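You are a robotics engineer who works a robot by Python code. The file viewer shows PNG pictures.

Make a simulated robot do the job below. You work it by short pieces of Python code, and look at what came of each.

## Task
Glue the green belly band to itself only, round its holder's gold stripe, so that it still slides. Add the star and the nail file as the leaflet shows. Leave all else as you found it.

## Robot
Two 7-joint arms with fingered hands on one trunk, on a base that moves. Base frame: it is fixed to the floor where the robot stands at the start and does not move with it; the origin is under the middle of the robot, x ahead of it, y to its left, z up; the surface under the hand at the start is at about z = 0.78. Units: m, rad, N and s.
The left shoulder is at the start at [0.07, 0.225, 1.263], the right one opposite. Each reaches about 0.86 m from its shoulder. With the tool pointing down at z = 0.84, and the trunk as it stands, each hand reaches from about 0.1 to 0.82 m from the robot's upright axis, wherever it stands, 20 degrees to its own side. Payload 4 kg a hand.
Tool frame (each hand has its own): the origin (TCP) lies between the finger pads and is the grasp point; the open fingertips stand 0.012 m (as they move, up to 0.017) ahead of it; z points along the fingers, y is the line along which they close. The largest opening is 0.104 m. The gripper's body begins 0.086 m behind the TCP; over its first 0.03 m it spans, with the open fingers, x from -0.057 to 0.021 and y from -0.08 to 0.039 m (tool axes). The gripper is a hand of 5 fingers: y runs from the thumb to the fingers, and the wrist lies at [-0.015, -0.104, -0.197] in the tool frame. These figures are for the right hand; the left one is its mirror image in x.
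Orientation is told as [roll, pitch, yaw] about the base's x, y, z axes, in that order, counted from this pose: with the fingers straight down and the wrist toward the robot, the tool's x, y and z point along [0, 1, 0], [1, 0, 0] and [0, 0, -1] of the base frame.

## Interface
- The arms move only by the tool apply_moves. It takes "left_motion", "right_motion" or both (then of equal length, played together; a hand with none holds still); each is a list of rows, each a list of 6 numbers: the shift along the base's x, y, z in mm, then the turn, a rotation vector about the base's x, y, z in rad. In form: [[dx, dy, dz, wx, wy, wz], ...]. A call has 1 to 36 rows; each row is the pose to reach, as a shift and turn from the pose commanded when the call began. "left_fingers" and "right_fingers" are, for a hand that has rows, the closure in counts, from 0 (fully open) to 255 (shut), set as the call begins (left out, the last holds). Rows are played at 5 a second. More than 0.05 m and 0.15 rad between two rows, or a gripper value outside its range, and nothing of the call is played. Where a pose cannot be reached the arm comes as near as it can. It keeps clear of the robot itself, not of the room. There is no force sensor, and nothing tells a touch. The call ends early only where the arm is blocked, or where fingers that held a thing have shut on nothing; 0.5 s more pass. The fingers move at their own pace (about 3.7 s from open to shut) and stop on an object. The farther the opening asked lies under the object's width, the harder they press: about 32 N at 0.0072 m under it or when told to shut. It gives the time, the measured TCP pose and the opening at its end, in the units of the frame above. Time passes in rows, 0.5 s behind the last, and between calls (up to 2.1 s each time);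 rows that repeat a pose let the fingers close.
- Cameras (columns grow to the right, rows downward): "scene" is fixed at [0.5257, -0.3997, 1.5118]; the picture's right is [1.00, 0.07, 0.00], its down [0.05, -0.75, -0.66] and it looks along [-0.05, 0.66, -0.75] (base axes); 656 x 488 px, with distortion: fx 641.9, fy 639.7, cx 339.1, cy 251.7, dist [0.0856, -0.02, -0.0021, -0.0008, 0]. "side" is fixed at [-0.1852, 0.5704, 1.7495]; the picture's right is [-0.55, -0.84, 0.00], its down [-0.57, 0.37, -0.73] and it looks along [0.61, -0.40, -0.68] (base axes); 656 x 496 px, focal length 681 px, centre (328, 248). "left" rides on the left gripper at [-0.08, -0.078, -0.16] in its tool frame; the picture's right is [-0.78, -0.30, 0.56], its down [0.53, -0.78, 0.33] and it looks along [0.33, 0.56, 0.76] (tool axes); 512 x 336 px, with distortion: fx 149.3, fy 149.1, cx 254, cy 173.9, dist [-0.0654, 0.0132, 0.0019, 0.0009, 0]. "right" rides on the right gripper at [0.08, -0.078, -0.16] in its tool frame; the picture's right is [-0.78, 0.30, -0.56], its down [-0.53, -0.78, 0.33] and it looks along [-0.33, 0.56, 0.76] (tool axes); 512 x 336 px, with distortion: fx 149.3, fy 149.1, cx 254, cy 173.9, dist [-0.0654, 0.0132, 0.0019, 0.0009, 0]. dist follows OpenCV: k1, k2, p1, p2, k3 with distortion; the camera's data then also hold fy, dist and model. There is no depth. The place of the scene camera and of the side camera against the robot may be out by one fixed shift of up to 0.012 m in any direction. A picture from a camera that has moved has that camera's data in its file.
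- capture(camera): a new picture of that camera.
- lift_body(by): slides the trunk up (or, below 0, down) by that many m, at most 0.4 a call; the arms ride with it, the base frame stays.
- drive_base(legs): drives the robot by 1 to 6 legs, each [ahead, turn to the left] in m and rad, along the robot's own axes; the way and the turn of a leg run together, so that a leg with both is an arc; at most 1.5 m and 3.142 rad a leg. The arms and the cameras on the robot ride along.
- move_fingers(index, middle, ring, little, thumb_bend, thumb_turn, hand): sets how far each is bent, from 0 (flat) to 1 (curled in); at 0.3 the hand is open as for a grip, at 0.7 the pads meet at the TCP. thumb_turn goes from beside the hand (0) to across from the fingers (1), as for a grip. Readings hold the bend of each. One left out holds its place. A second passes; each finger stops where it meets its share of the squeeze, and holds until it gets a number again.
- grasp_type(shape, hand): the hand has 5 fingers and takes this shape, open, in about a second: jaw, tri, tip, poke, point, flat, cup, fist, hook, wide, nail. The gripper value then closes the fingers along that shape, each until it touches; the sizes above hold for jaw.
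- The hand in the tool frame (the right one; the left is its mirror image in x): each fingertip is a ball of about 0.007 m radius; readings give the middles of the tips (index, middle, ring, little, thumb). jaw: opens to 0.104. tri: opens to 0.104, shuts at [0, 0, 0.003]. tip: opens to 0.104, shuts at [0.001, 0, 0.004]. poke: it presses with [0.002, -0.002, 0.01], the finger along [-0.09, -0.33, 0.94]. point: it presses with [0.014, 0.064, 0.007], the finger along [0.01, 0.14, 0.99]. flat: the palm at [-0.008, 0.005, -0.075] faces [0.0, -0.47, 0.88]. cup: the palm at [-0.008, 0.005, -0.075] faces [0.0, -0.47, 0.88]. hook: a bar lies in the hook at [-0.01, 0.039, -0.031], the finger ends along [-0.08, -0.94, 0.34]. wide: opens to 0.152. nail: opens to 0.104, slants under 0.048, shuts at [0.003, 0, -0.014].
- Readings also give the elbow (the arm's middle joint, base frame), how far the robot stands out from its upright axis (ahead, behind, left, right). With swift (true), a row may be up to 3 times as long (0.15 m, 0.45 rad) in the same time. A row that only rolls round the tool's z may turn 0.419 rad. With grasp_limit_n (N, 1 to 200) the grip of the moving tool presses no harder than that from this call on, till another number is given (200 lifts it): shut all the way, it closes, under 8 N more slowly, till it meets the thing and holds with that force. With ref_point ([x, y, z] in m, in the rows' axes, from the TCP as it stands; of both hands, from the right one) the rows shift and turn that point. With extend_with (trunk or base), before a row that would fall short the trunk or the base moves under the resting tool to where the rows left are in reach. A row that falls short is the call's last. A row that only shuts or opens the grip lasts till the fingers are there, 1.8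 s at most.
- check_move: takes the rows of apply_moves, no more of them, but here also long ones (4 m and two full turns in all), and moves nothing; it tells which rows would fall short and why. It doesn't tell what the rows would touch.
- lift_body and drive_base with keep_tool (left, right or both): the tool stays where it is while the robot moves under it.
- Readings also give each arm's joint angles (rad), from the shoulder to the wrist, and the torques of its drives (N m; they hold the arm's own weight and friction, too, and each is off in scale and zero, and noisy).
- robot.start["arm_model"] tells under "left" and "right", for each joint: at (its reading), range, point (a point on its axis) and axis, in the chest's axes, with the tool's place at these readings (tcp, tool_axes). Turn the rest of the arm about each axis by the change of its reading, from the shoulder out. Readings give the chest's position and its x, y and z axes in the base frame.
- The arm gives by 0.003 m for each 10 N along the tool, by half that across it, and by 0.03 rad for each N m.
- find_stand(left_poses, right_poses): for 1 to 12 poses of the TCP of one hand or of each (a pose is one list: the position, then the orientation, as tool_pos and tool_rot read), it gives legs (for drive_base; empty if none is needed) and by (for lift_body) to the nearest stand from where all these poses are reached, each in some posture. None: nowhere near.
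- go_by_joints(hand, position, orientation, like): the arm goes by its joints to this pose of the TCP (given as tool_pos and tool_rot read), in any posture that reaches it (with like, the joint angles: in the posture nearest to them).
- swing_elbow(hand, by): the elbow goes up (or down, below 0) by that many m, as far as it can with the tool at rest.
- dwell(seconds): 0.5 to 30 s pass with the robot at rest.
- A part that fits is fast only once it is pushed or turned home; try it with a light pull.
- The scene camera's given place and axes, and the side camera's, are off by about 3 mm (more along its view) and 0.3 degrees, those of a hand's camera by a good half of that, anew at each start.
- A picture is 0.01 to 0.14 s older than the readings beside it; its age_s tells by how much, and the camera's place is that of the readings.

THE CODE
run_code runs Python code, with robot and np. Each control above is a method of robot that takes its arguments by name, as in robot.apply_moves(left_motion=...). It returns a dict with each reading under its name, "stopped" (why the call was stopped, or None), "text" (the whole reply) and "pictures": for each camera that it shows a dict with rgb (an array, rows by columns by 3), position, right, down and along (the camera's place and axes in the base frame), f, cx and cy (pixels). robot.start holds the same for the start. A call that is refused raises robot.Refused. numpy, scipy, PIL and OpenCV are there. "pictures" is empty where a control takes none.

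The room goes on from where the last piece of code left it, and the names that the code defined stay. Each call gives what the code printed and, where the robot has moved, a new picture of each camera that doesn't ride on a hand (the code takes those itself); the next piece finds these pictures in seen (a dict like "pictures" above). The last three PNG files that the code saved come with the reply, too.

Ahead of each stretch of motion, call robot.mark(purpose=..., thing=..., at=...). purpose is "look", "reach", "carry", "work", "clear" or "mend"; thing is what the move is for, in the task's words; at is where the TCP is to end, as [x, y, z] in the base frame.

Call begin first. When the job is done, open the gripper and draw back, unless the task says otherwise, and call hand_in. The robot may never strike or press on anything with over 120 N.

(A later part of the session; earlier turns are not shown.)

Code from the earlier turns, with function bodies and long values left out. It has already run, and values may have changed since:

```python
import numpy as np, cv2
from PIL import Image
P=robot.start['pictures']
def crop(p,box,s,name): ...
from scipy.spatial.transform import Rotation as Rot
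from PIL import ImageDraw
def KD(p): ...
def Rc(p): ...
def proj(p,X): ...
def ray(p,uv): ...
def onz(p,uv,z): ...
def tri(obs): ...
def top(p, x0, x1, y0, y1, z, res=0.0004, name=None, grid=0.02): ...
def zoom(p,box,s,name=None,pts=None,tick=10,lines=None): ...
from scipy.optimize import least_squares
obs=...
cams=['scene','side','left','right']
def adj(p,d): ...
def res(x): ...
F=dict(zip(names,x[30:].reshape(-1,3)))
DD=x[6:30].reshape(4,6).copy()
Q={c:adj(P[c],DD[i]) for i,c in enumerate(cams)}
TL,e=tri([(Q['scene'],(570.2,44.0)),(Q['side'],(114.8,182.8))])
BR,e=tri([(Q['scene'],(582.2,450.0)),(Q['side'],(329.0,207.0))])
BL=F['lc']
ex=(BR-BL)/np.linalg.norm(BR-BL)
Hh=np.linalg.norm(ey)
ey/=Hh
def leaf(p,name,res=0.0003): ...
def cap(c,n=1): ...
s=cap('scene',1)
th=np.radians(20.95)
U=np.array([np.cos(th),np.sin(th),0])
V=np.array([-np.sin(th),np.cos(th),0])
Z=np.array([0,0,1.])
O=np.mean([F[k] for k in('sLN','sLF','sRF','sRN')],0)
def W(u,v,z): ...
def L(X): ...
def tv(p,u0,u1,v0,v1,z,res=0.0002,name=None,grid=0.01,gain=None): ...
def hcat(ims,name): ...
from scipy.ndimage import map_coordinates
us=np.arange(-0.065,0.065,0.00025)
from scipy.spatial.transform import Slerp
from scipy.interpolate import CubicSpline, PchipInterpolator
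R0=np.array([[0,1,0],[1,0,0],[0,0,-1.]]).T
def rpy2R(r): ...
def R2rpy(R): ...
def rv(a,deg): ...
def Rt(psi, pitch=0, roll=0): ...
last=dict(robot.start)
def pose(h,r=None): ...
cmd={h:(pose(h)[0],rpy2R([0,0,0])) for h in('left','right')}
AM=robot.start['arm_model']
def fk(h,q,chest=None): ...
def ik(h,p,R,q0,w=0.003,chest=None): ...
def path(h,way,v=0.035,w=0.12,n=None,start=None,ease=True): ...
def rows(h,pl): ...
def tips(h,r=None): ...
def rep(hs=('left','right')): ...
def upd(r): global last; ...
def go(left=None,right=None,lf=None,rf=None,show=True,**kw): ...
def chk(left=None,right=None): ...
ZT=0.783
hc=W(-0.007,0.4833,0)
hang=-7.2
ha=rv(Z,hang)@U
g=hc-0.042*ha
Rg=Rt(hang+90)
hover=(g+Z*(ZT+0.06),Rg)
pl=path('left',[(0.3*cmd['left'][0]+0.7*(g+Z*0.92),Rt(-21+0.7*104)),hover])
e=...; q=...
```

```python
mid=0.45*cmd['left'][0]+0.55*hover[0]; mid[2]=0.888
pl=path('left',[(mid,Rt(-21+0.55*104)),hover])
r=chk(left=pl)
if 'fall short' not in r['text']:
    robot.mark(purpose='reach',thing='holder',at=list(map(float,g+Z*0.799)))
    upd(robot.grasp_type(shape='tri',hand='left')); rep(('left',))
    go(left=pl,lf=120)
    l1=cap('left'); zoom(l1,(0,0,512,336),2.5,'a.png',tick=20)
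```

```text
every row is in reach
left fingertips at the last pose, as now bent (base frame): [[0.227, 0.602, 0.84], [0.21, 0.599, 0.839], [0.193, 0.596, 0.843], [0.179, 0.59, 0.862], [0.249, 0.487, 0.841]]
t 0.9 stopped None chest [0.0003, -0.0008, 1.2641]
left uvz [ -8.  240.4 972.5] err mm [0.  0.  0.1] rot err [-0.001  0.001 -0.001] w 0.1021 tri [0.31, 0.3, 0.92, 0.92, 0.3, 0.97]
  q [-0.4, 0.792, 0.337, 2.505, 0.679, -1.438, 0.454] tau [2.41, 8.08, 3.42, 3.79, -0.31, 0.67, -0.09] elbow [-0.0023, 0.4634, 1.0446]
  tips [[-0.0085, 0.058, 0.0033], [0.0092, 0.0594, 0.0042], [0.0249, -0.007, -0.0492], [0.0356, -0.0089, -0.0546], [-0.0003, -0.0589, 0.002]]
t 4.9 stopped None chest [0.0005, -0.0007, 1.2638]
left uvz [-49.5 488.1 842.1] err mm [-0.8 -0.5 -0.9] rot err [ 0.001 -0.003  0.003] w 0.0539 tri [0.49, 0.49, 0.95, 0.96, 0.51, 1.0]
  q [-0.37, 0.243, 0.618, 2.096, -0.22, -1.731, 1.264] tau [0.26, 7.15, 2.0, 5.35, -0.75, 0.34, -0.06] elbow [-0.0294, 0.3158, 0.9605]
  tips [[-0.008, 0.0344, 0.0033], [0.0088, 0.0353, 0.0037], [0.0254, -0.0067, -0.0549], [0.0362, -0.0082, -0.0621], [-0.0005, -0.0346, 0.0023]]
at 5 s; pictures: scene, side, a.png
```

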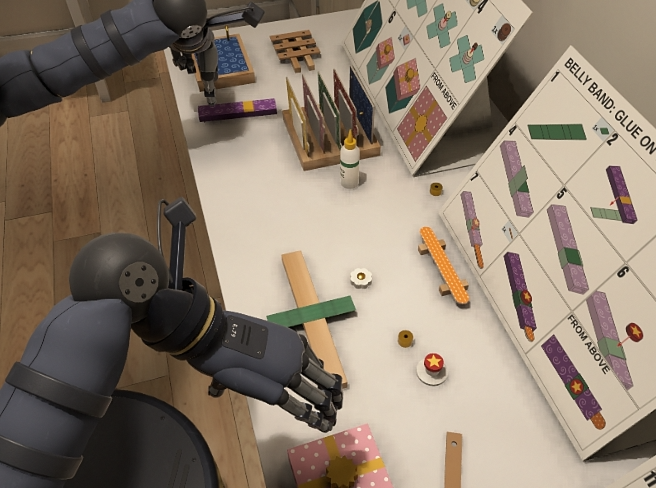

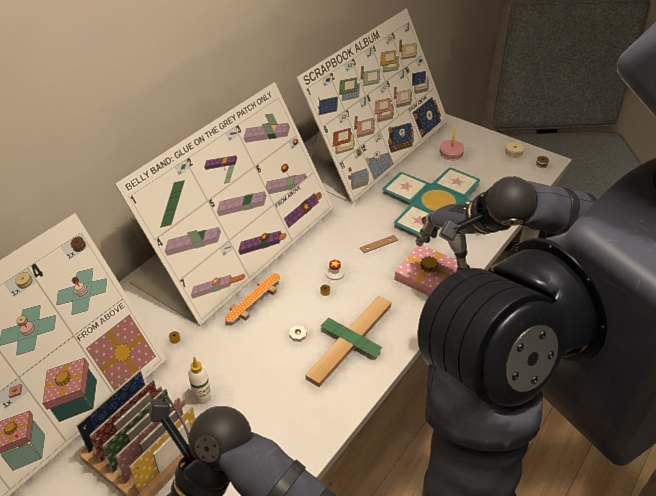

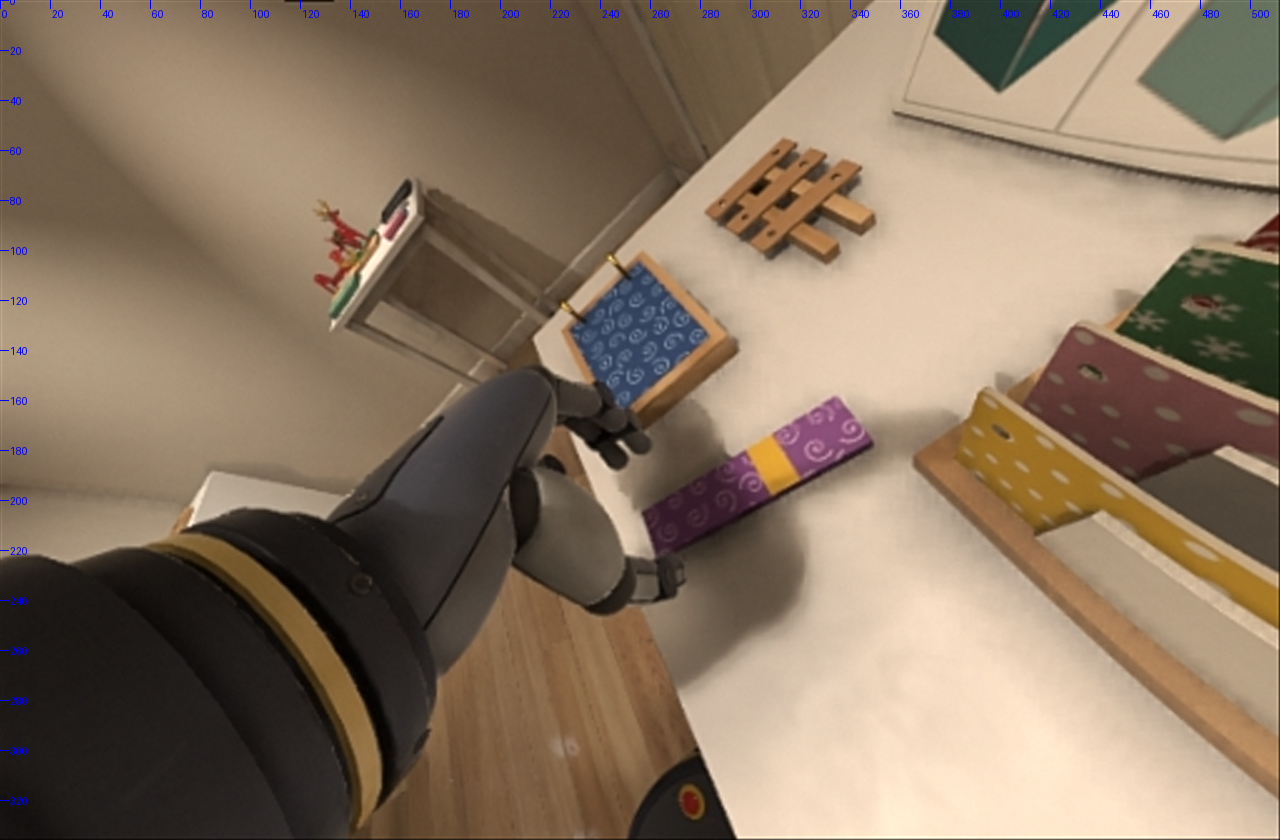

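```python
S1=dict(seen)
zoom(l1,(225,140,365,250),9,'a.png',pts=list(tips('left'))+[F[k] for k in F if k[0]=='h' and len(k)>2])
zoom(S1['scene'],(160,0,290,130),8,'b.png',pts=[])
zoom(adj(S1['side'],DD[1]),(210,250,400,395),6,'c.png')
print(l1['position'],l1['right'],l1['r'].keys())
```

```text
[0.3297 0.4874 1.0027] [ 0.8268 -0.0997 -0.5536] dict_keys(['stopped', 'text', 'taken'])
at 5 s; pictures: a.png, b.png, c.png
```

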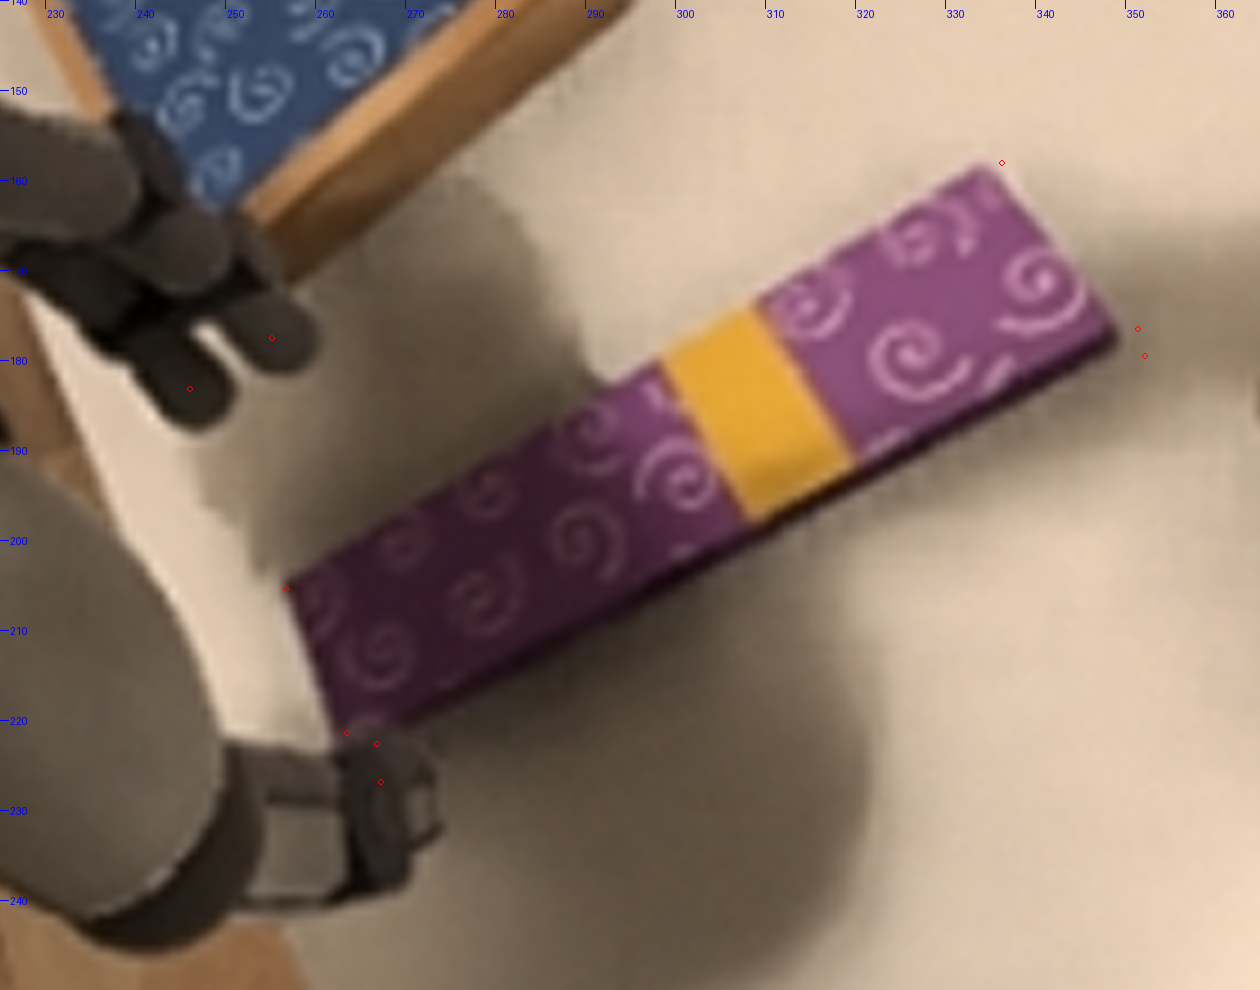

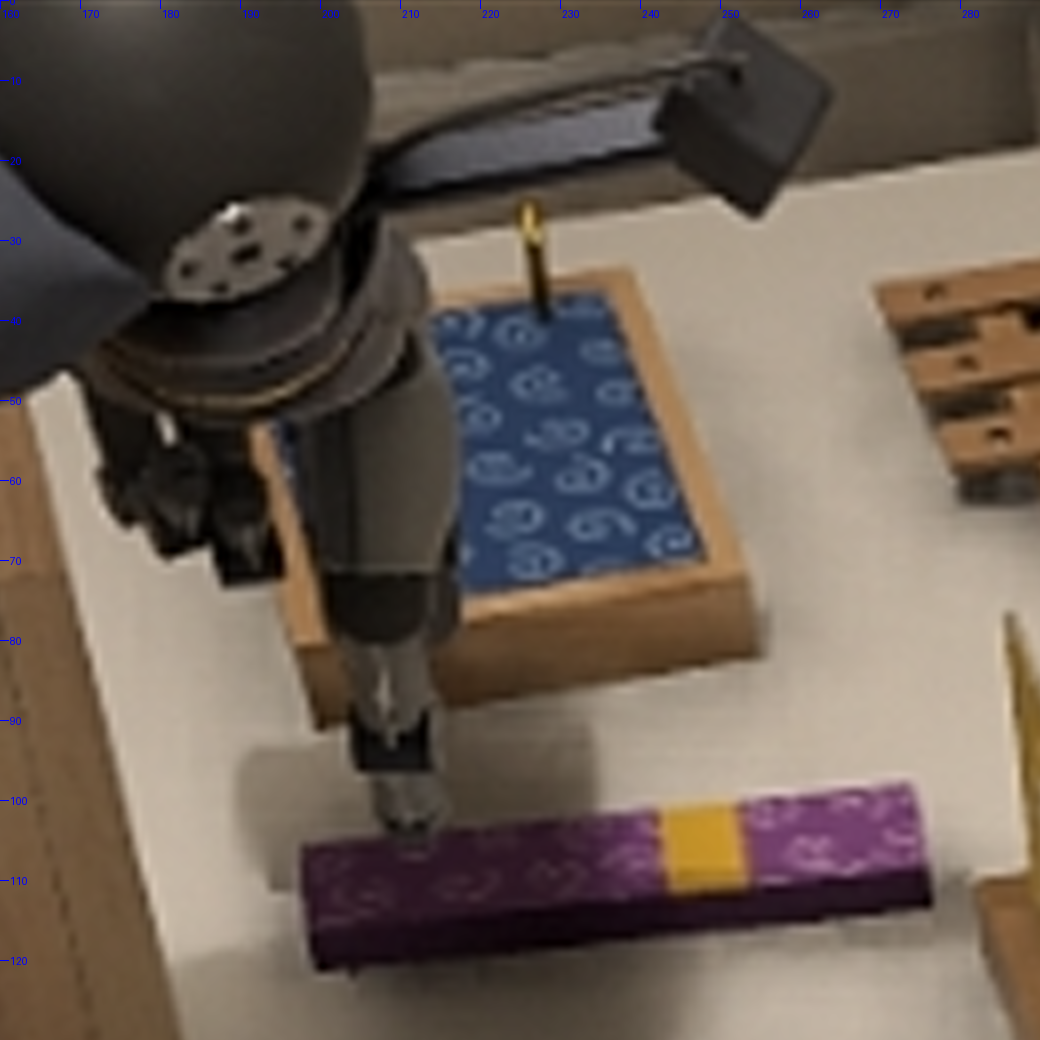

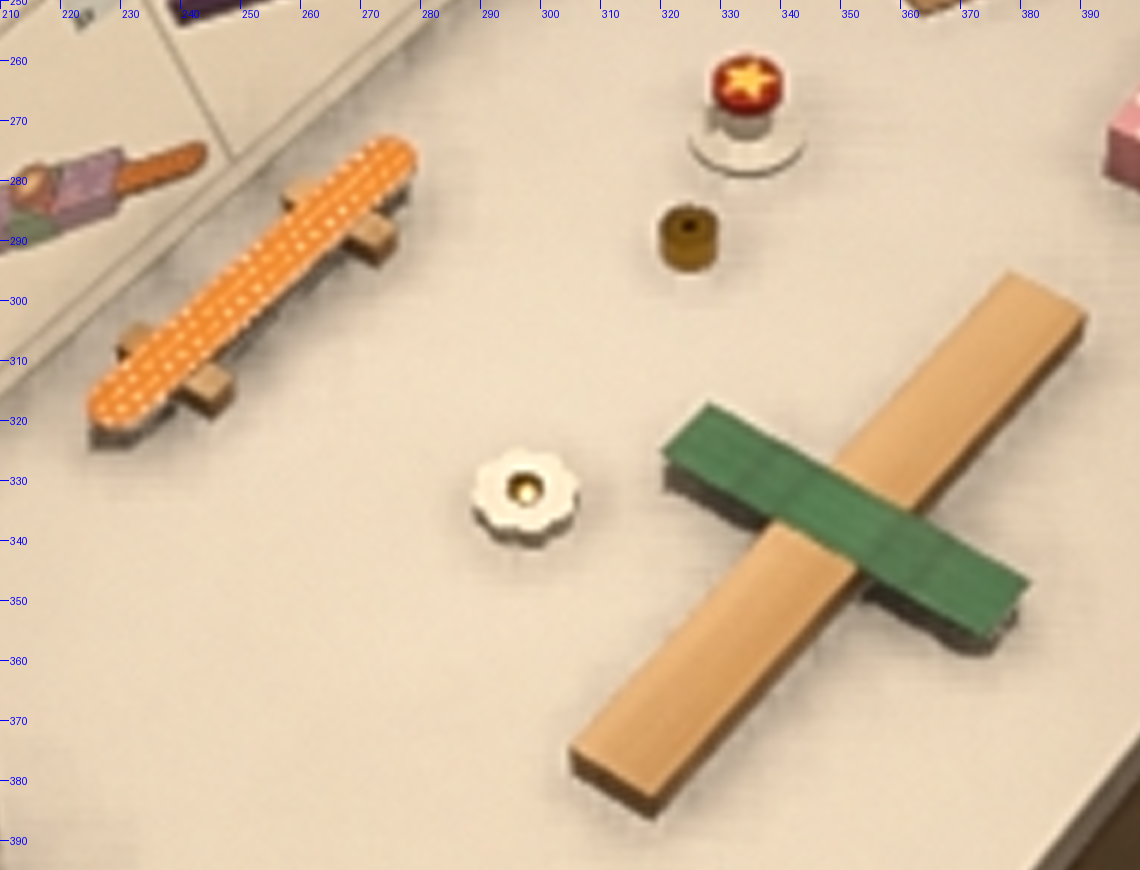

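```python
PIC={'scene':(P['scene'],'scene'),'side':(P['side'],'side'),'left':(P['left'],'left'),'right':(P['right'],'right'),'l1':(l1,'left')}
obs['hFL']['l1']=(334.4,157.9);obs['hFR']['l1']=(349.0,175.8);obs['hFRb']['l1']=(349.7,178.6);obs['hNL']['l1']=(256.4,204.7)
obs['hNR']['scene']=(198.4,116.0);obs['hNR']['left']=(251.9,319.4)
obs['gFL']={'l1':(308.2,173.3),'scene':(252.2,100.1),'left':(226.3,280.3)}
obs['gNL']={'l1':(298.2,179.4),'scene':(242.2,101.2),'left':(229.3,288.2)}
obs['gNR']={'l1':(308.4,198.2),'scene':(243.6,112.0),'left':(237.2,281.3)}
obs['gFR']={'l1':(320.2,191.7),'scene':(254.0,110.8),'left':(234.0,273.7)}
obs['sLF']['side']=(305.0,374.5);obs['flower']['side']=(297.5,331.2);obs['sLN']['side']=(318.4,383.0)
known=[('l1',tips('left')[0],(255.3,177.2)),('l1',tips('left')[1],(246.6,183.5))]
level=[['bFL','bFR','bNL','bNR'],['sLN','sLF','sRF','sRN'],['hFL','hFR','hNL','hNR','gFL','gFR','gNL','gNR'],['h1','c1','c2'],['hFRb','hNRb'],['bead','bead2']]
def adjc(p,c,d,e=None):
    if c in('left','right'):
        M=Rc(p).T; d=np.concatenate([M@d[:3],M@d[3:]])
    if e is not None: d=d+e
    return adj(p,d)
def BA():
    global F,DC,QP
    names=list(obs); hp=[k for k in PIC if PIC[k][1] in('left','right')]
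    X0=np.array([tri([(PIC[c][0],uv) for c,uv in obs[n].items()])[0] for n in names]); m=30+6*len(hp)
    def un(x):
        d=x[6:30].reshape(4,6).copy(); d[:2,:3]+=x[:6].reshape(2,3); e=dict(zip(hp,x[30:m].reshape(-1,6)))
        D=dict(zip(cams,d)); return D,{k:adjc(p,c,D[c],e.get(k)) for k,(p,c) in PIC.items()},dict(zip(names,x[m:].reshape(-1,3)))
    def res(x):
        D,Qs,X=un(x); d=x[6:30].reshape(4,6); r=list(x[:6]/0.007)
        for i in range(4):
            s=1 if i<2 else 0.55; r+=list(d[i,:3]/(0.002*s))+list(d[i,3:]/(0.004*s))
        r+=list((x[30:m].reshape(-1,6)/([0.0004]*3+[0.001]*3)).ravel())
        for k in PIC:
            ns=[n for n in names if k in obs[n]]
            if ns: r+=list(((proj(Qs[k],[X[n] for n in ns])-[obs[n][k] for n in ns])/0.35).ravel())
        for k,Xk,uv in known: r+=list((proj(Qs[k],Xk)-uv)/0.5)
        for gk in level:
            z=np.array([X[n][2] for n in gk]); r+=list((z-z.mean())/0.0002)
        return np.array(r)
    sol=least_squares(res,np.concatenate([np.zeros(m),X0.ravel()]),x_scale=0.001)
    DC,QP,F=un(sol.x); print(sol.cost*2,len(sol.fun)-len(sol.x))
    for c in DC: print(c,DC[c])
BA()
for n in F: print(n,np.round(L(F[n])*1000,1))
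def fix(p,c): return adjc(p,c,DC[c])
def zat(p,uv,xy):
    d=ray(p,uv);o=np.array(p['position']); t=(np.array(xy[:2])-o[:2])@d[:2]/(d[:2]@d[:2]); return (o+t*d)[2]
print('strip bottom',zat(QP['side'],(318.6,386.7),F['sLN']),zat(QP['scene'],(346.9,387.0),F['sRF']))
```

```text
62.605054201375005 118
scene [ 0.0005 -0.0025 -0.0086 -0.0015 -0.0015  0.0003]
side [ 0.0011 -0.0033 -0.0004 -0.0015  0.0036  0.0059]
left [-0.     -0.     -0.0008 -0.0023 -0.0008 -0.0006]
right [ 0.0006  0.0009 -0.0005 -0.0023  0.0003  0.0002]
bFL [ 58.1  12.4 795.7]
bFR [ 58.  -13.3 795.6]
bNL [-60.3  12.6 795.6]
bNR [-61.  -13.3 795.6]
sLN [-15.4 114.  794.7]
sLF [ 13.7 114.3 794.7]
sRF [  13.9 -114.8  794.8]
sRN [ -15.6 -114.3  794.8]
flower [ 84.4  44.7 791. ]
star [ 123.9 -125.1  807.3]
bead [108.4 -71.3 793.2]
bead2 [258.2 184.8 793.2]
gtip [130.4 246.6 891.2]
lc [245.8 127.5 792.1]
h1 [ 111.4 -222.5  783.5]
c1 [ 109.4 -206.4  783.4]
c2 [ 125.5 -214.   783.3]
hFR [ 59.4 461.7 792.5]
hFL [ 63.2 493.7 792.6]
hNL [-75.5 510.1 792.5]
hNR [-79.2 479.5 792.5]
hNRb [-79.6 477.6 781.8]
hFRb [ 59.5 461.3 781.8]
gFL [ 22.6 498.7 792.5]
gNL [  4.7 500.8 792.5]
gNR [  0.7 468.6 792.5]
gFR [ 19.  466.6 792.5]
strip bottom 0.7827848285018452 0.7809985777689546
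at 5 s; pictures: none, as the robot has not moved
```

```python
hc=W(-0.008,0.486,0); hang=-6.9; ha=rv(Z,hang)@U
O=W(-0.0009,-0.0003,0); ZT=0.782
g=hc-0.043*ha; Rg=Rt(hang+90)
def bias(h): return pose(h)[0]-cmd[h][0]
b=bias('left')
go(left=path('left',[(g+Z*0.7932-b,Rg)],v=0.015),lf=140)
go(left=[cmd['left']]*3,lf=255,grasp_limit_n=10)
l2=fix(cap('left'),'left'); zoom(l2,(200,100,420,260),6,'a.png',tick=20,pts=tips('left'))
```

```text
t 6.5 stopped None chest [0.0002, -0.0007, 1.2636]
left uvz [-49.1 491.3 793.5] err mm [-0.2 -0.6 -0.6] rot err [ 0.001 -0.003 -0.004] w 0.0463 tri [0.52, 0.52, 0.95, 0.96, 0.52, 1.0]
  q [-0.386, 0.213, 0.581, 1.969, -0.248, -1.585, 1.326] tau [0.27, 6.63, 2.11, 5.67, -0.76, 0.24, -0.05] elbow [-0.036, 0.3055, 0.958]
  tips [[-0.0073, 0.0303, 0.0042], [0.0097, 0.0302, 0.0043], [0.0254, -0.0067, -0.0549], [0.0362, -0.0082, -0.0621], [0.0, -0.0309, 0.0029]]
t 8.5 stopped None chest [0.0003, -0.0008, 1.2636]
left uvz [-49.  491.2 793.7] err mm [-0.1 -0.7 -0.4] rot err [ 0.001 -0.003 -0.004] w 0.027 tri [0.61, 0.61, 1.0, 1.0, 0.58, 1.0]
  q [-0.386, 0.213, 0.581, 1.969, -0.248, -1.585, 1.326] tau [0.63, 6.89, 2.03, 5.52, -0.66, 0.19, -0.07] elbow [-0.036, 0.3055, 0.958]
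  tips [[-0.0089, 0.0186, 0.0048], [0.0086, 0.0189, 0.0046], [0.0244, -0.0073, -0.0634], [0.0363, -0.0069, -0.0692], [0.0002, -0.0224, 0.0027]]
at 9 s; pictures: scene, side, a.png
```

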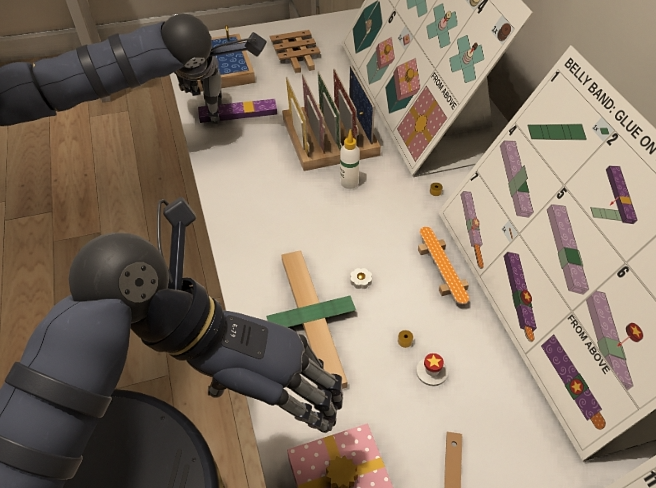

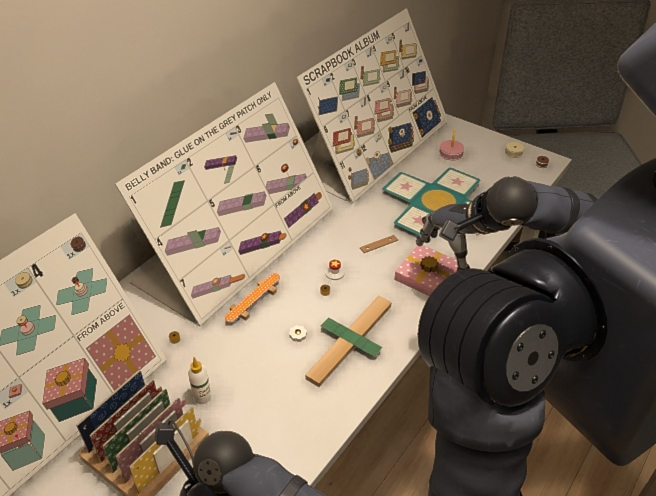

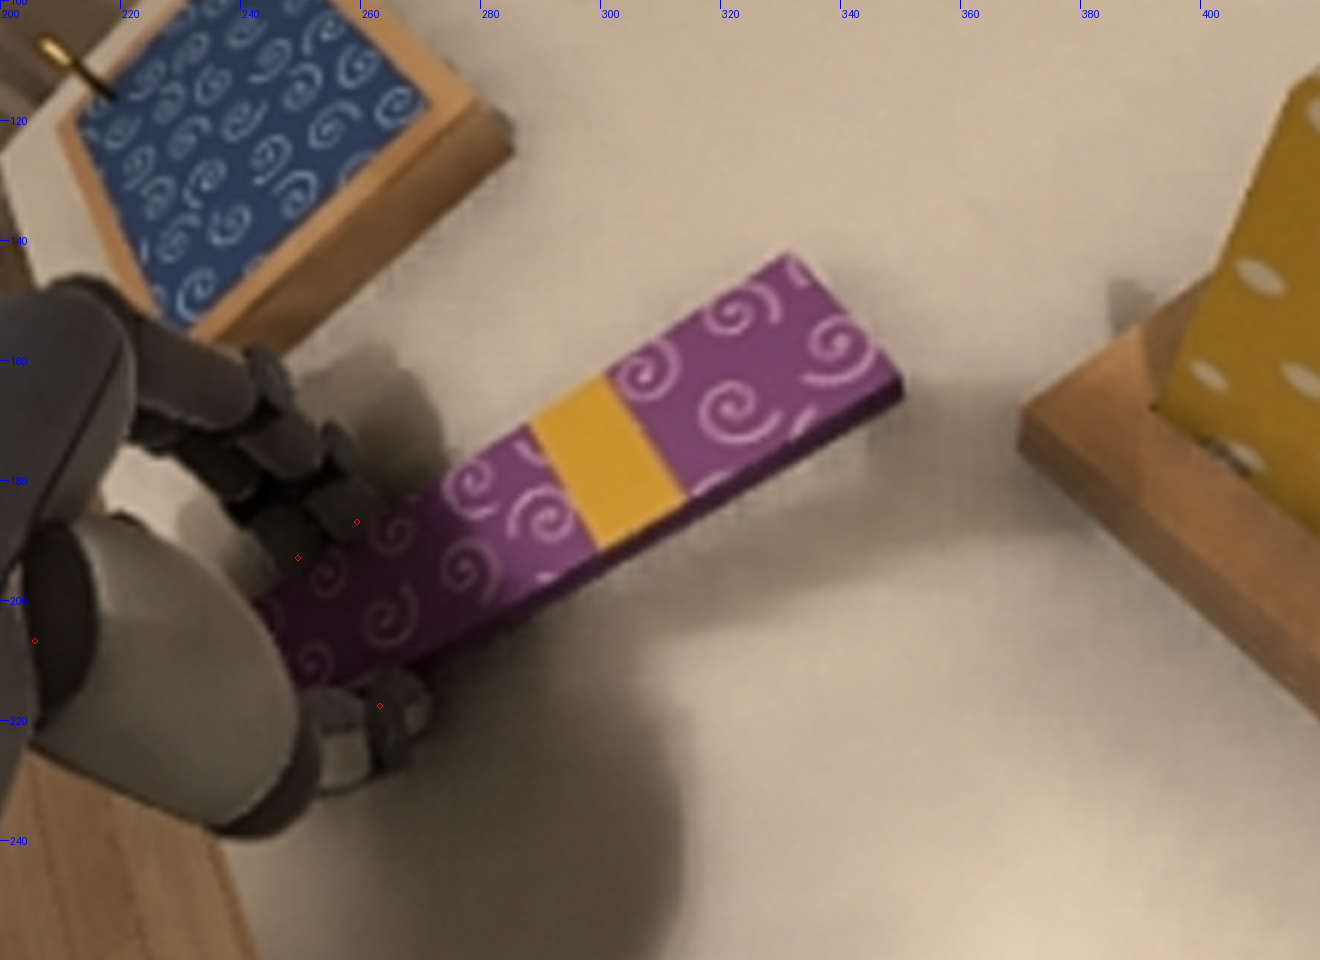

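```python
def edge_pts(p,A,B,n=14,span=3.0,m=0.08,chan=None):
    # strongest colour step across the projected segment A-B
    out=[]; img=p['rgb'].astype(float)
    for t in np.linspace(m,1-m,n):
        X=A+(B-A)*t; q=proj(p,X); d=proj(p,X+(B-A)*0.01)-q; d/=np.linalg.norm(d); nn=np.array([-d[1],d[0]])
        s=np.arange(-span,span+.01,0.1)
        pr=np.mean([np.stack([map_coordinates(img[...,c],[q[1]+s*nn[1]+k*d[1],q[0]+s*nn[0]+k*d[0]],order=1) for c in range(3)],-1) for k in(-1,0,1)],0)
        gr=np.linalg.norm(pr[10:]-pr[:-10],axis=1); sm=s[5:-5]; i=np.argmax(gr)
        w=np.where(np.abs(sm-sm[i])<1.0,np.maximum(gr-0.5*gr[i],0),0)
        if gr[i]>12: out.append((t,q+nn*(w@sm/w.sum()),nn))
    return out
def edge_on(p,A,B,**k):
    e=edge_pts(p,A,B,**k); return np.array([onz(p,q,A[2]) for t,q,n in e])
hb=np.cross(Z,ha); zt=0.7928
for nm,pp in(('l1',QP['l1']),('l2',l2)):
    c=hc+Z*zt-(0.001*hb if nm=='l2' else 0)
    for e,(A,B,ax) in {'left':(c-0.02*ha+0.016*hb,c+0.07*ha+0.016*hb,hb),'right':(c+0.012*ha-0.016*hb,c+0.028*ha-0.016*hb,hb),'end':(c+0.07*ha-0.016*hb,c+0.07*ha+0.016*hb,ha),'g1':(c+0.011*ha-0.016*hb,c+0.011*ha+0.016*hb,ha),'g2':(c+0.029*ha-0.016*hb,c+0.029*ha+0.016*hb,ha),'rb':(c-0.02*ha-0.016*hb-0.011*Z,c+0.07*ha-0.016*hb-0.011*Z,hb)}.items():
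        X=edge_on(pp,A,B,n=8,span=2); print(nm,e,np.round((X-hc)@ax*1000,1))
tipR=np.array([0.018,0.105,-0.022])
q=np.array(last['right_joint angles'])
for u,v,z,psi in[(-0.08,-0.025,0.83,55),(-0.066,0,0.79,55),(-0.024,0,0.825,70),(0.02,-0.03,0.85,100),(0.066,0,0.79,125),(0.024,0,0.825,115),(0,0,0.815,100)]:
    R=Rt(psi,17); p=W(u,v,z)-R@tipR; q,e=ik('right',p,R,q); print(np.round(q,2),round(e,4),fk('right',q)[2][3],L(fk('right',q)[2][5]))
```

```text
l1 left [16.  15.  16.  15.6 16.  15.7 15.6 16.1]
l1 right [-16.3 -16.3 -16.2 -16.2 -16.3 -16.3 -16.3 -16.3]
l1 end [69.8 70.3 69.4 69.6 69.8 69.7 69.7 69.8]
l1 g1 [10.9 10.9 10.8 10.7 11.  10.6 11.1 11. ]
l1 g2 [29.  29.1 28.9 28.9 29.1 28.7 28.4 28.3]
l1 rb [-16.6 -16.3 -16.5 -16.2 -16.2 -16.1 -16.3 -16.2]
l2 left [14.2 14.4 14.5 14.8 14.7 15.1 15.1]
l2 right [-17.5 -17.5 -17.6 -17.6 -17.6 -17.5 -17.5 -17.5]
l2 end [71.1 71.1 70.9 71.1 71.  71.1 71.1 71.1]
l2 g1 [12.2 12.2 11.9 12.  12.1 12.  12.2 12. ]
l2 g2 [30.1 30.1 30.1 30.1 30.2 29.9 29.8 29.9]
l2 rb [-18.6 -17.8 -17.8 -17.5 -17.4 -17.3 -17.3 -17.1]
[ 0.6   0.52 -1.1   1.94  0.83 -1.38 -0.18] 0.0001 [ 0.2445 -0.3748  1.0254] [-0.1385 -0.1658  1.0589]
[ 0.58  0.43 -1.15  1.8   0.76 -1.31 -0.2 ] 0.0 [ 0.2448 -0.3464  1.0102] [-0.1244 -0.1409  1.0189]
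[ 0.76  0.31 -1.12  1.57  0.99 -1.37 -0.56] 0.0 [ 0.296  -0.3108  1.0376] [-0.044  -0.1512  1.0539]
[ 1.    0.06 -1.08  0.97  1.2  -1.49 -1.36] 0.0001 [ 0.3532 -0.2296  1.0928] [ 0.0782 -0.1709  1.0789]
[ 1.13 -0.38 -1.14  0.13  1.24 -1.26 -2.12] 0.0418 [ 0.3448 -0.0862  1.1438] [ 0.118  -0.1083  1.032 ]
[ 1.09 -0.22 -1.14  0.47  1.24 -1.44 -1.78] 0.0001 [ 0.3567 -0.1368  1.1248] [ 0.117  -0.1211  1.0538]
[ 0.93  0.05 -1.12  1.01  1.16 -1.43 -1.31] 0.0001 [ 0.3394 -0.2237  1.0718] [ 0.0585 -0.141   1.0438]
at 9 s; pictures: none, as the robot has not moved
```

```python
pL,RL=pose('left')
Hc=hc+0.0011*ha-0.0015*hb+Z*0.7874   # holder centre now
HT=(RL.T@(Hc-pL),RL.T@np.stack([ha,hb,Z],1)); print(HT)
CH=None
def chest():
    return CH or (np.array(last['chest position']),np.array(last['chest axes']).T)
def fk(h,q,chest_=None):
    m=AM[h]; R=np.eye(3); t=np.zeros(3); pts=[]
    for i in range(7):
        p=np.array(m['point'][i]); pts.append(R@p+t)
        Ri=cv2.Rodrigues(np.array(m['axis'][i])*(q[i]-m['at'][i]))[0]
        t=t+R@(p-Ri@p); R=R@Ri
    c,C=chest()
    return C@(R@np.array(m['tcp'])+t)+c,C@R@np.array(m['tool_axes']).T,np.array(pts)@C.T+c
def Rside(phi,al,rollz=0):
    d=rv(Z,phi)@U; a=np.radians(al); z=np.cos(a)*d-np.sin(a)*Z; x=-np.sin(a)*d-np.cos(a)*Z
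    return np.stack([x,np.cross(z,x),z],1)@rv([0,0,1],rollz)
def best(h,p,R,n=12):
    rg=np.array(AM[h]['range']); out=[]; rs=np.random.RandomState(0)
    for i in range(n):
        q0=np.array([rs.uniform(-.3,1.2),rs.uniform(.2,1.6),rs.uniform(-1.5,.6),1.5,rs.uniform(-2.5,2.5),rs.uniform(-1.8,1.8),rs.uniform(-2.5,2.5)])
        q,e=ik(h,p,R,q0,w=0.001)
        if e<0.001: out.append((np.minimum(q-rg[:,0],rg[:,1]-q).min(),q))
    return sorted(out,key=lambda a:-a[0])
Bg=F['gtip'].copy(); Bg[2]=ZT+0.05
tests=[('left','pick20/25',Bg,Rside(20,25)),('left','pick10/25',Bg,Rside(10,25)),('left','pick20/15',Bg,Rside(20,15))]
for ph in(0,-30,-60): tests.append(('left','glue%d'%ph,W(0,0,0.807+0.05)+0.03*(rv(Z,ph)@U),Rside(ph,10,180)))
tests+=[('right','far',W(0.066,0,0.79)-Rt(125,17)@tipR,Rt(125,17)),('right','near',W(-0.066,0,0.79)-Rt(55,17)@tipR,Rt(55,17)),('right','file',W(0.205,-0.03,0.8),Rt(0)),('right','filein',W(0,-0.19,0.803),Rt(0)),('left','hold',W(0,0.063,0.806),Rt(0))]
for nm,ch in(('down',(np.array([0,0,1.144]),np.eye(3))),('turn',(np.array([0,0,1.264]),rv(Z,21)))):
    CH=ch; print(nm)
    for h,t,p,R in tests:
        o=best(h,p,R)
        for sg in(-1,1):
            oo=[a for a in o if a[1][5]*sg>0]
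            if oo: print('  ',t,round(oo[0][0],2),np.round(oo[0][1],2),np.round(L(fk(h,oo[0][1])[2][3]),2))
        if not o: print('  ',t,None)
CH=None
```

```text
(array([-0.0433, -0.0012,  0.0064]), array([[-1.   ,  0.004, -0.003],
       [ 0.004,  1.   ,  0.   ],
       [ 0.003, -0.   , -1.   ]]))
down
   pick20/25 0.32 [ 0.1   0.03 -0.15  1.82 -1.2  -1.69  2.55] [-0.27  0.24  0.82]
   pick20/25 0.14 [ 0.09 -0.26  0.09  1.82  1.72  1.39 -0.67] [-0.3   0.15  0.83]
   pick10/25 0.43 [ 0.    0.11 -0.17  1.93 -1.09 -1.57  2.5 ] [-0.28  0.27  0.82]
   pick10/25 0.23 [ 0.06  0.33 -0.36  1.93  2.22  1.78 -0.51] [-0.24  0.33  0.83]
   pick20/15 0.23 [ 0.08  0.12 -0.25  1.75 -1.25 -1.7   2.78] [-0.26  0.26  0.82]
   pick20/15 0.19 [ 0.04 -0.21  0.04  1.75  1.62  1.36 -0.43] [-0.31  0.17  0.82]
   glue0 0.28 [-0.35  0.02 -0.31  2.23 -0.04 -0.46 -1.51] [-0.4   0.28  0.83]
   glue0 0.02 [-0.43 -0.38 -0.08  2.23 -2.6   0.58  0.76] [-0.46  0.17  0.86]
   glue-30 0.36 [ 0.27  0.96 -0.96  2.16 -0.64 -0.2  -0.05] [-0.16  0.47  0.95]
   glue-30 0.36 [-0.22  0.27 -0.14  2.16 -1.99  0.69  0.82] [-0.33  0.35  0.83]
   glue-60 0.35 [ 0.02  0.21  0.04  1.89  1.57 -1.37 -2.66] [-0.27  0.3   0.82]
   glue-60 0.62 [ 0.15  0.75 -0.48  1.89 -1.09  0.79  0.33] [-0.19  0.43  0.9 ]
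   far None
   near 0.49 [ 1.06  0.53 -1.42  2.02  1.09 -1.3   0.11] [-0.29 -0.4   1.  ]
   near 0.1 [ 0.39  0.13 -0.64  2.02 -2.55  1.9   2.74] [-0.36 -0.25  0.85]
   file 0.21 [ 1.29 -0.19 -1.6   0.76  0.9  -0.89  0.81] [-0.16 -0.2   1.06]
   file 0.21 [ 1.24 -0.19 -1.48  0.76 -2.34  0.94 -2.37] [-0.16 -0.2   1.04]
   filein 0.59 [ 0.75  0.56 -1.02  1.92  0.51 -1.32  0.73] [-0.34 -0.39  0.94]
   filein 0.22 [ 0.71  0.54 -0.98  1.92 -2.64  1.33 -2.45] [-0.35 -0.39  0.93]
   hold 0.22 [ 0.05  0.1  -0.38  2.27 -0.32 -1.79  0.62] [-0.27  0.26  0.82]
   hold 0.03 [ 0.74  0.76 -1.21  2.27 -2.83  1.79 -1.55] [-0.08  0.38  0.96]
turn
   pick20/25 0.12 [ 0.82  0.16 -1.58  1.1  -0.07 -1.89 -2.8 ] [-0.15  0.32  1.04]
   pick20/25 0.36 [ 0.38 -0.04 -0.69  1.1   2.13  1.62 -0.11] [-0.25  0.26  0.96]
   pick10/25 0.14 [ 0.8   0.28 -1.6   1.27 -0.17 -1.81 -2.86] [-0.16  0.36  1.04]
   pick10/25 0.45 [ 0.3   0.05 -0.7   1.27  2.13  1.48 -0.2 ] [-0.28  0.29  0.95]
   pick20/15 0.12 [ 0.77  0.11 -1.6   0.98 -0.22 -1.88 -2.68] [-0.16  0.31  1.03]
   pick20/15 0.35 [ 0.39 -0.05 -0.75  0.98  2.04  1.61  0.11] [-0.25  0.26  0.97]
   glue0 0.78 [ 0.5   0.38 -1.48  1.65 -1.07 -0.68  0.28] [-0.24  0.39  0.99]
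   glue0 0.02 [-0.29 -0.38 -0.21  1.65 -2.03  0.49  0.07] [-0.46  0.16  0.97]
   glue-30 0.83 [ 0.77  0.5  -1.67  1.56 -2.03 -0.31  1.41] [-0.18  0.43  1.05]
   glue-30 0.9 [ 0.69  0.5  -1.56  1.56  0.9   0.24 -1.59] [-0.2   0.43  1.03]
   glue-60 0.21 [ 1.16  0.33 -2.14  1.23 -2.65 -0.82  2.26] [-0.11  0.38  1.13]
   glue-60 0.8 [ 0.71  0.4  -1.33  1.23 -0.57  0.83 -0.27] [-0.19  0.4   1.03]
   far 0.57 [ 1.17  0.2  -1.58  0.61  1.77 -1.28 -1.86] [-0.09 -0.21  1.13]
   far 0.57 [ 1.15  0.2  -1.51  0.61 -1.44  1.3   1.28] [-0.09 -0.21  1.13]
   near 0.45 [ 0.09  0.65 -0.63  2.06  0.64 -1.35 -0.18] [-0.35 -0.35  1.  ]
   near 0.12 [-0.13  0.21 -0.21  2.06 -2.74  1.61  2.52] [-0.41 -0.23  0.94]
   file 0.63 [ 0.79  0.23 -0.97  1.07  0.29 -0.98  0.8 ] [-0.15 -0.22  1.04]
   file 0.13 [ 0.89  0.28 -1.2   1.07 -2.73  0.94 -2.2 ] [-0.14 -0.23  1.07]
   filein 0.56 [-0.11  0.33 -0.11  1.95  0.18 -1.16  0.24] [-0.4  -0.27  0.95]
   hold 0.58 [ 0.32  0.18 -0.95  1.75 -0.17 -1.42  0.98] [-0.28  0.33  0.96]
   hold 0.02 [ 1.01  0.32 -1.78  1.75 -2.84  1.37 -1.42] [-0.12  0.38  1.09]
at 9 s; pictures: none, as the robot has not moved
```

```python
def tool_for_holder(c):
    Rh=np.stack([-V,U,Z],1); R=Rh@HT[1].T; return c-R@HT[0],R
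ZB=0.7955
hov=tool_for_holder(W(0,0.020,ZB+0.0055+0.022))
p0=cmd['left'][0]
pl=path('left',[(p0+Z*0.03,Rg),(W(-0.04,0.40,0.85),Rt(66)),(W(-0.005,0.12,0.845),Rt(8)),hov])
r=chk(left=pl)
if 'fall short' not in r['text']:
    robot.mark(purpose='carry',thing='holder',at=list(map(float,hov[0]-0.022*Z)))
    go(left=pl)
    robot.mark(purpose='reach',thing='belly band',at=list(map(float,W(-0.066,0,0.79)-Rt(55,17)@tipR)))
    upd(robot.grasp_type(shape='point',hand='right')); rep(('right',))
    l3=cap('left'); zoom(fix(l3,'left'),(200,60,440,280),5,'a.png',tick=20,pts=[F[k] for k in F])
    r3=cap('right'); zoom(fix(r3,'right'),(100,60,400,300),4,'b.png',tick=20,pts=tips('right'))
```

```text
every row is in reach
left fingertips at the last pose, as now bent (base frame): [[0.453, 0.163, 0.825], [0.447, 0.179, 0.825], [0.417, 0.185, 0.892], [0.413, 0.196, 0.897], [0.411, 0.156, 0.826]]
t 12.4 stopped None chest [0.0005, -0.0009, 1.2642]
left uvz [  1.9  61.6 829.5] err mm [ 0.6 -1.7  0.2] rot err [-0.001  0.004 -0.004] w 0.027 tri [0.61, 0.61, 1.0, 1.0, 0.58, 1.0]
  q [-0.061, 0.201, -0.428, 2.07, -0.307, -1.48, 0.799] tau [5.85, -0.23, 0.55, 6.3, -0.57, 0.5, -0.03] elbow [0.0696, 0.2825, 0.9386]
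  tips [[-0.0089, 0.0186, 0.0048], [0.0086, 0.0189, 0.0046], [0.0249, -0.0048, -0.0641], [0.037, -0.0049, -0.0698], [0.0002, -0.0224, 0.0027]]
t 14.0 stopped None chest [0.0003, -0.0009, 1.2642]
right uvz [ -83.7 -163.   907.1] err mm [ 0.   0.  -0.1] rot err [ 0.001 -0.    -0.001] w 0.0 point [0.27, 0.99, 0.97, 0.97, 0.99, 0.58]
  q [0.478, 0.483, -0.988, 2.18, 0.115, -1.682, 1.07] tau [7.83, 0.54, 5.0, 3.87, -0.45, 0.34, -0.06] elbow [0.2174, -0.3647, 1.002]
  tips [[0.0136, 0.0616, 0.0016], [-0.0105, -0.0072, -0.0549], [-0.0254, -0.0092, -0.0594], [-0.0365, -0.0097, -0.0632], [0.0179, 0.0322, -0.0267]]
at 14 s; pictures: scene, side, a.png, b.png
```

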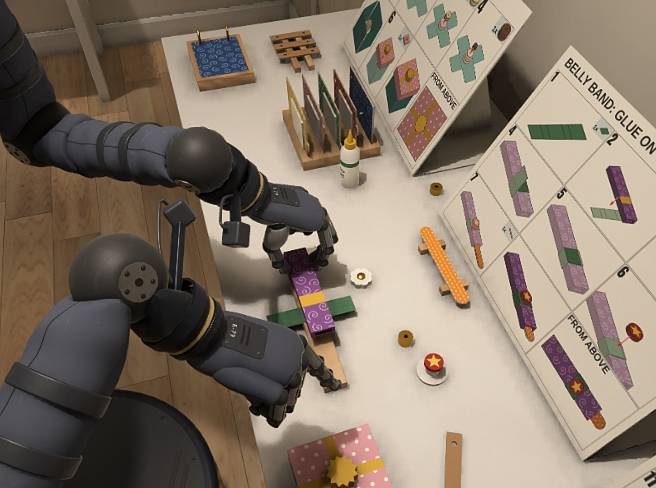

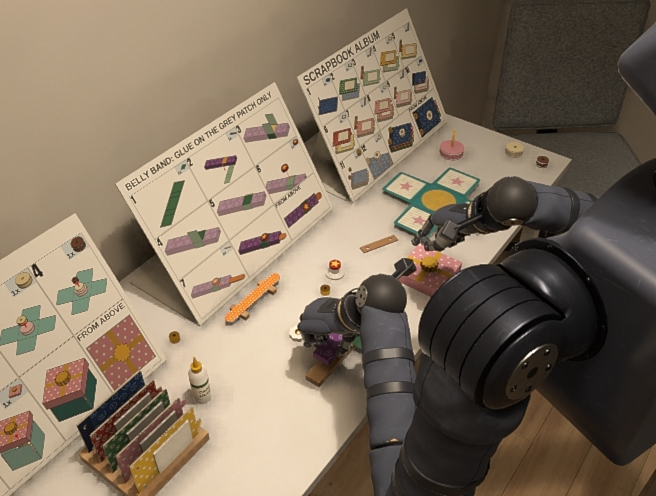

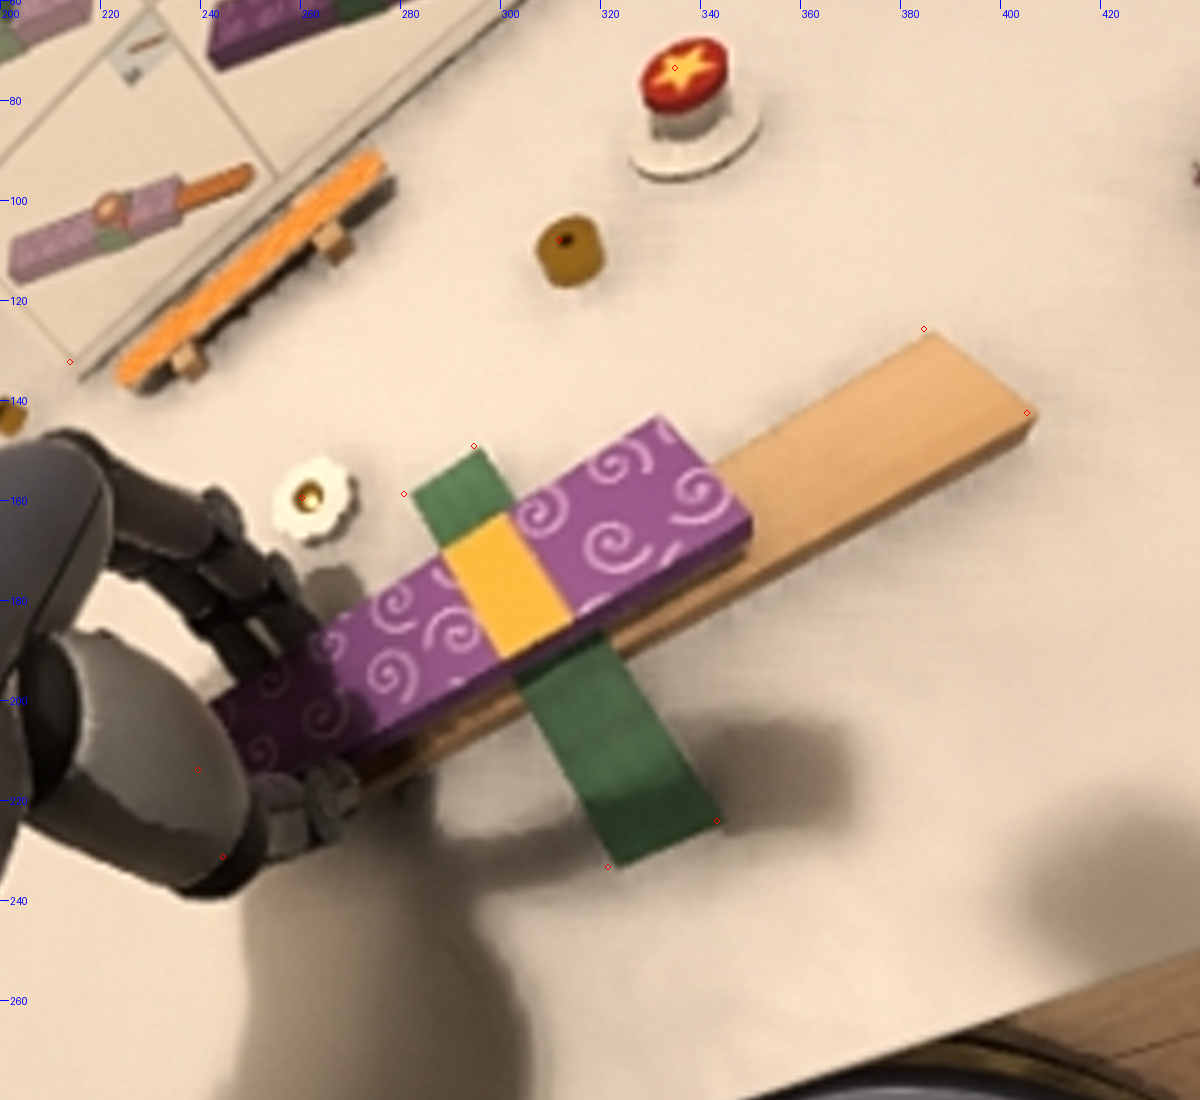

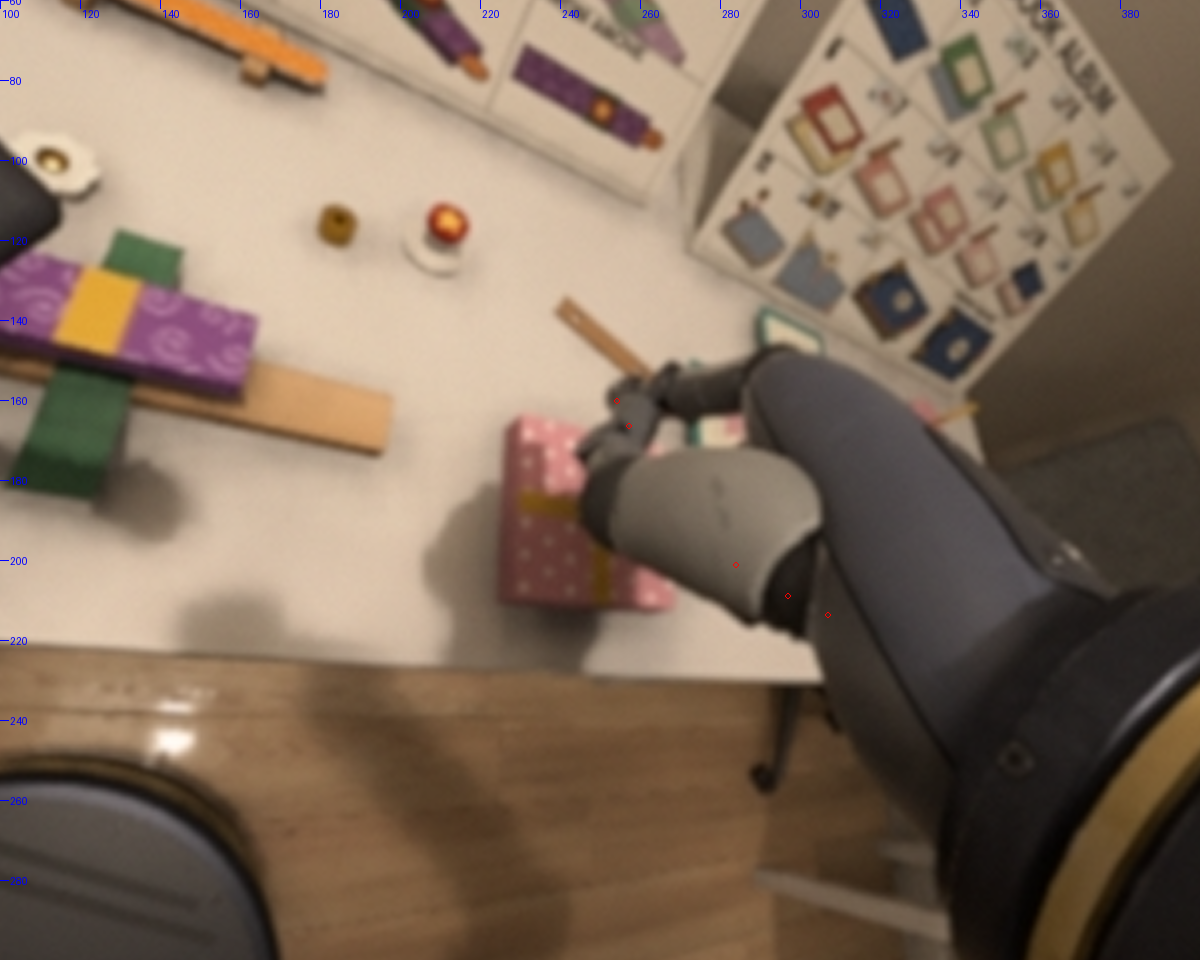

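```python
S3=dict(seen); last3=dict(last)
upd(robot.drive_base(legs=[[0,0.366]],keep_tool='both')); rep(); print(last['robot x, y, heading'],last['chest axes'])
upd(robot.move_fingers(index=0.0,hand='right')); rep(('right',))
l4=cap('left'); zoom(fix(l4,'left'),(200,60,440,280),5,'a.png',tick=20,pts=[F[k] for k in F])
r4=cap('right'); zoom(fix(r4,'right'),(100,60,400,300),4,'b.png',tick=20,pts=list(tips('right'))+[F[k] for k in F])
s4=cap('scene'); zoom(fix(s4,'scene'),(230,230,420,440),5,'c.png',tick=20,pts=list(tips('right'))+list(tips('left')))
```

```text
t 17.8 stopped None chest [0.0004, -0.0012, 1.2642]
left uvz [  1.5  65.8 827.1] err mm [ 0.1  2.4 -2.2] rot err [ 0.002 -0.005  0.004] w 0.0256 tri [0.6, 0.6, 1.0, 1.0, 0.59, 1.0]
  q [0.141, -0.007, -0.691, 1.805, -0.319, -1.407, 0.675] tau [7.89, -4.72, 0.15, 6.6, -0.42, 0.62, -0.06] elbow [0.0465, 0.2417, 0.9383]
  tips [[-0.0092, 0.02, 0.0037], [0.009, 0.0201, 0.0044], [0.0253, -0.0041, -0.0645], [0.037, -0.0049, -0.0698], [0.0003, -0.0218, 0.0029]]
right uvz [ -81.6 -162.4  907.7] err mm [2.1 0.6 0.5] rot err [ 0.002 -0.002  0.005] w 0.0 point [0.28, 1.0, 1.0, 1.0, 0.99, 0.87]
  q [0.173, 0.878, -0.747, 2.435, 0.113, -1.689, 1.349] tau [4.92, 5.16, 4.96, 3.82, -0.6, 0.22, 0.04] elbow [0.2856, -0.3955, 1.048]
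  tips [[0.0131, 0.0584, 0.0016], [-0.0099, -0.0067, -0.0579], [-0.025, -0.0098, -0.0628], [-0.0367, -0.0093, -0.0674], [0.0182, 0.0304, -0.0256]]
[0.0022, 0.0007, 0.376] [[0.9318, 0.3631, -0.0001], [-0.3631, 0.9318, 0.0003], [0.0002, -0.0002, 1.0]]
t 19.0 stopped None chest [0.0004, -0.001, 1.2642]
right uvz [ -81.5 -162.6  907.8] err mm [2.1 0.5 0.6] rot err [ 0.002 -0.002  0.005] w 0.0353 fingers [0.17, 1.0, 1.0, 1.0, 0.99, 0.87]
  q [0.175, 0.876, -0.749, 2.435, 0.113, -1.689, 1.347] tau [5.07, 4.81, 4.99, 3.57, -0.54, 0.14, -0.04] elbow [0.2856, -0.3955, 1.048]
  tips [[0.0088, 0.0757, -0.0057], [-0.0099, -0.0067, -0.0579], [-0.025, -0.0098, -0.0628], [-0.0367, -0.0093, -0.0674], [0.0182, 0.0304, -0.0256]]
at 19 s; pictures: scene, side, a.png, b.png, c.png
```

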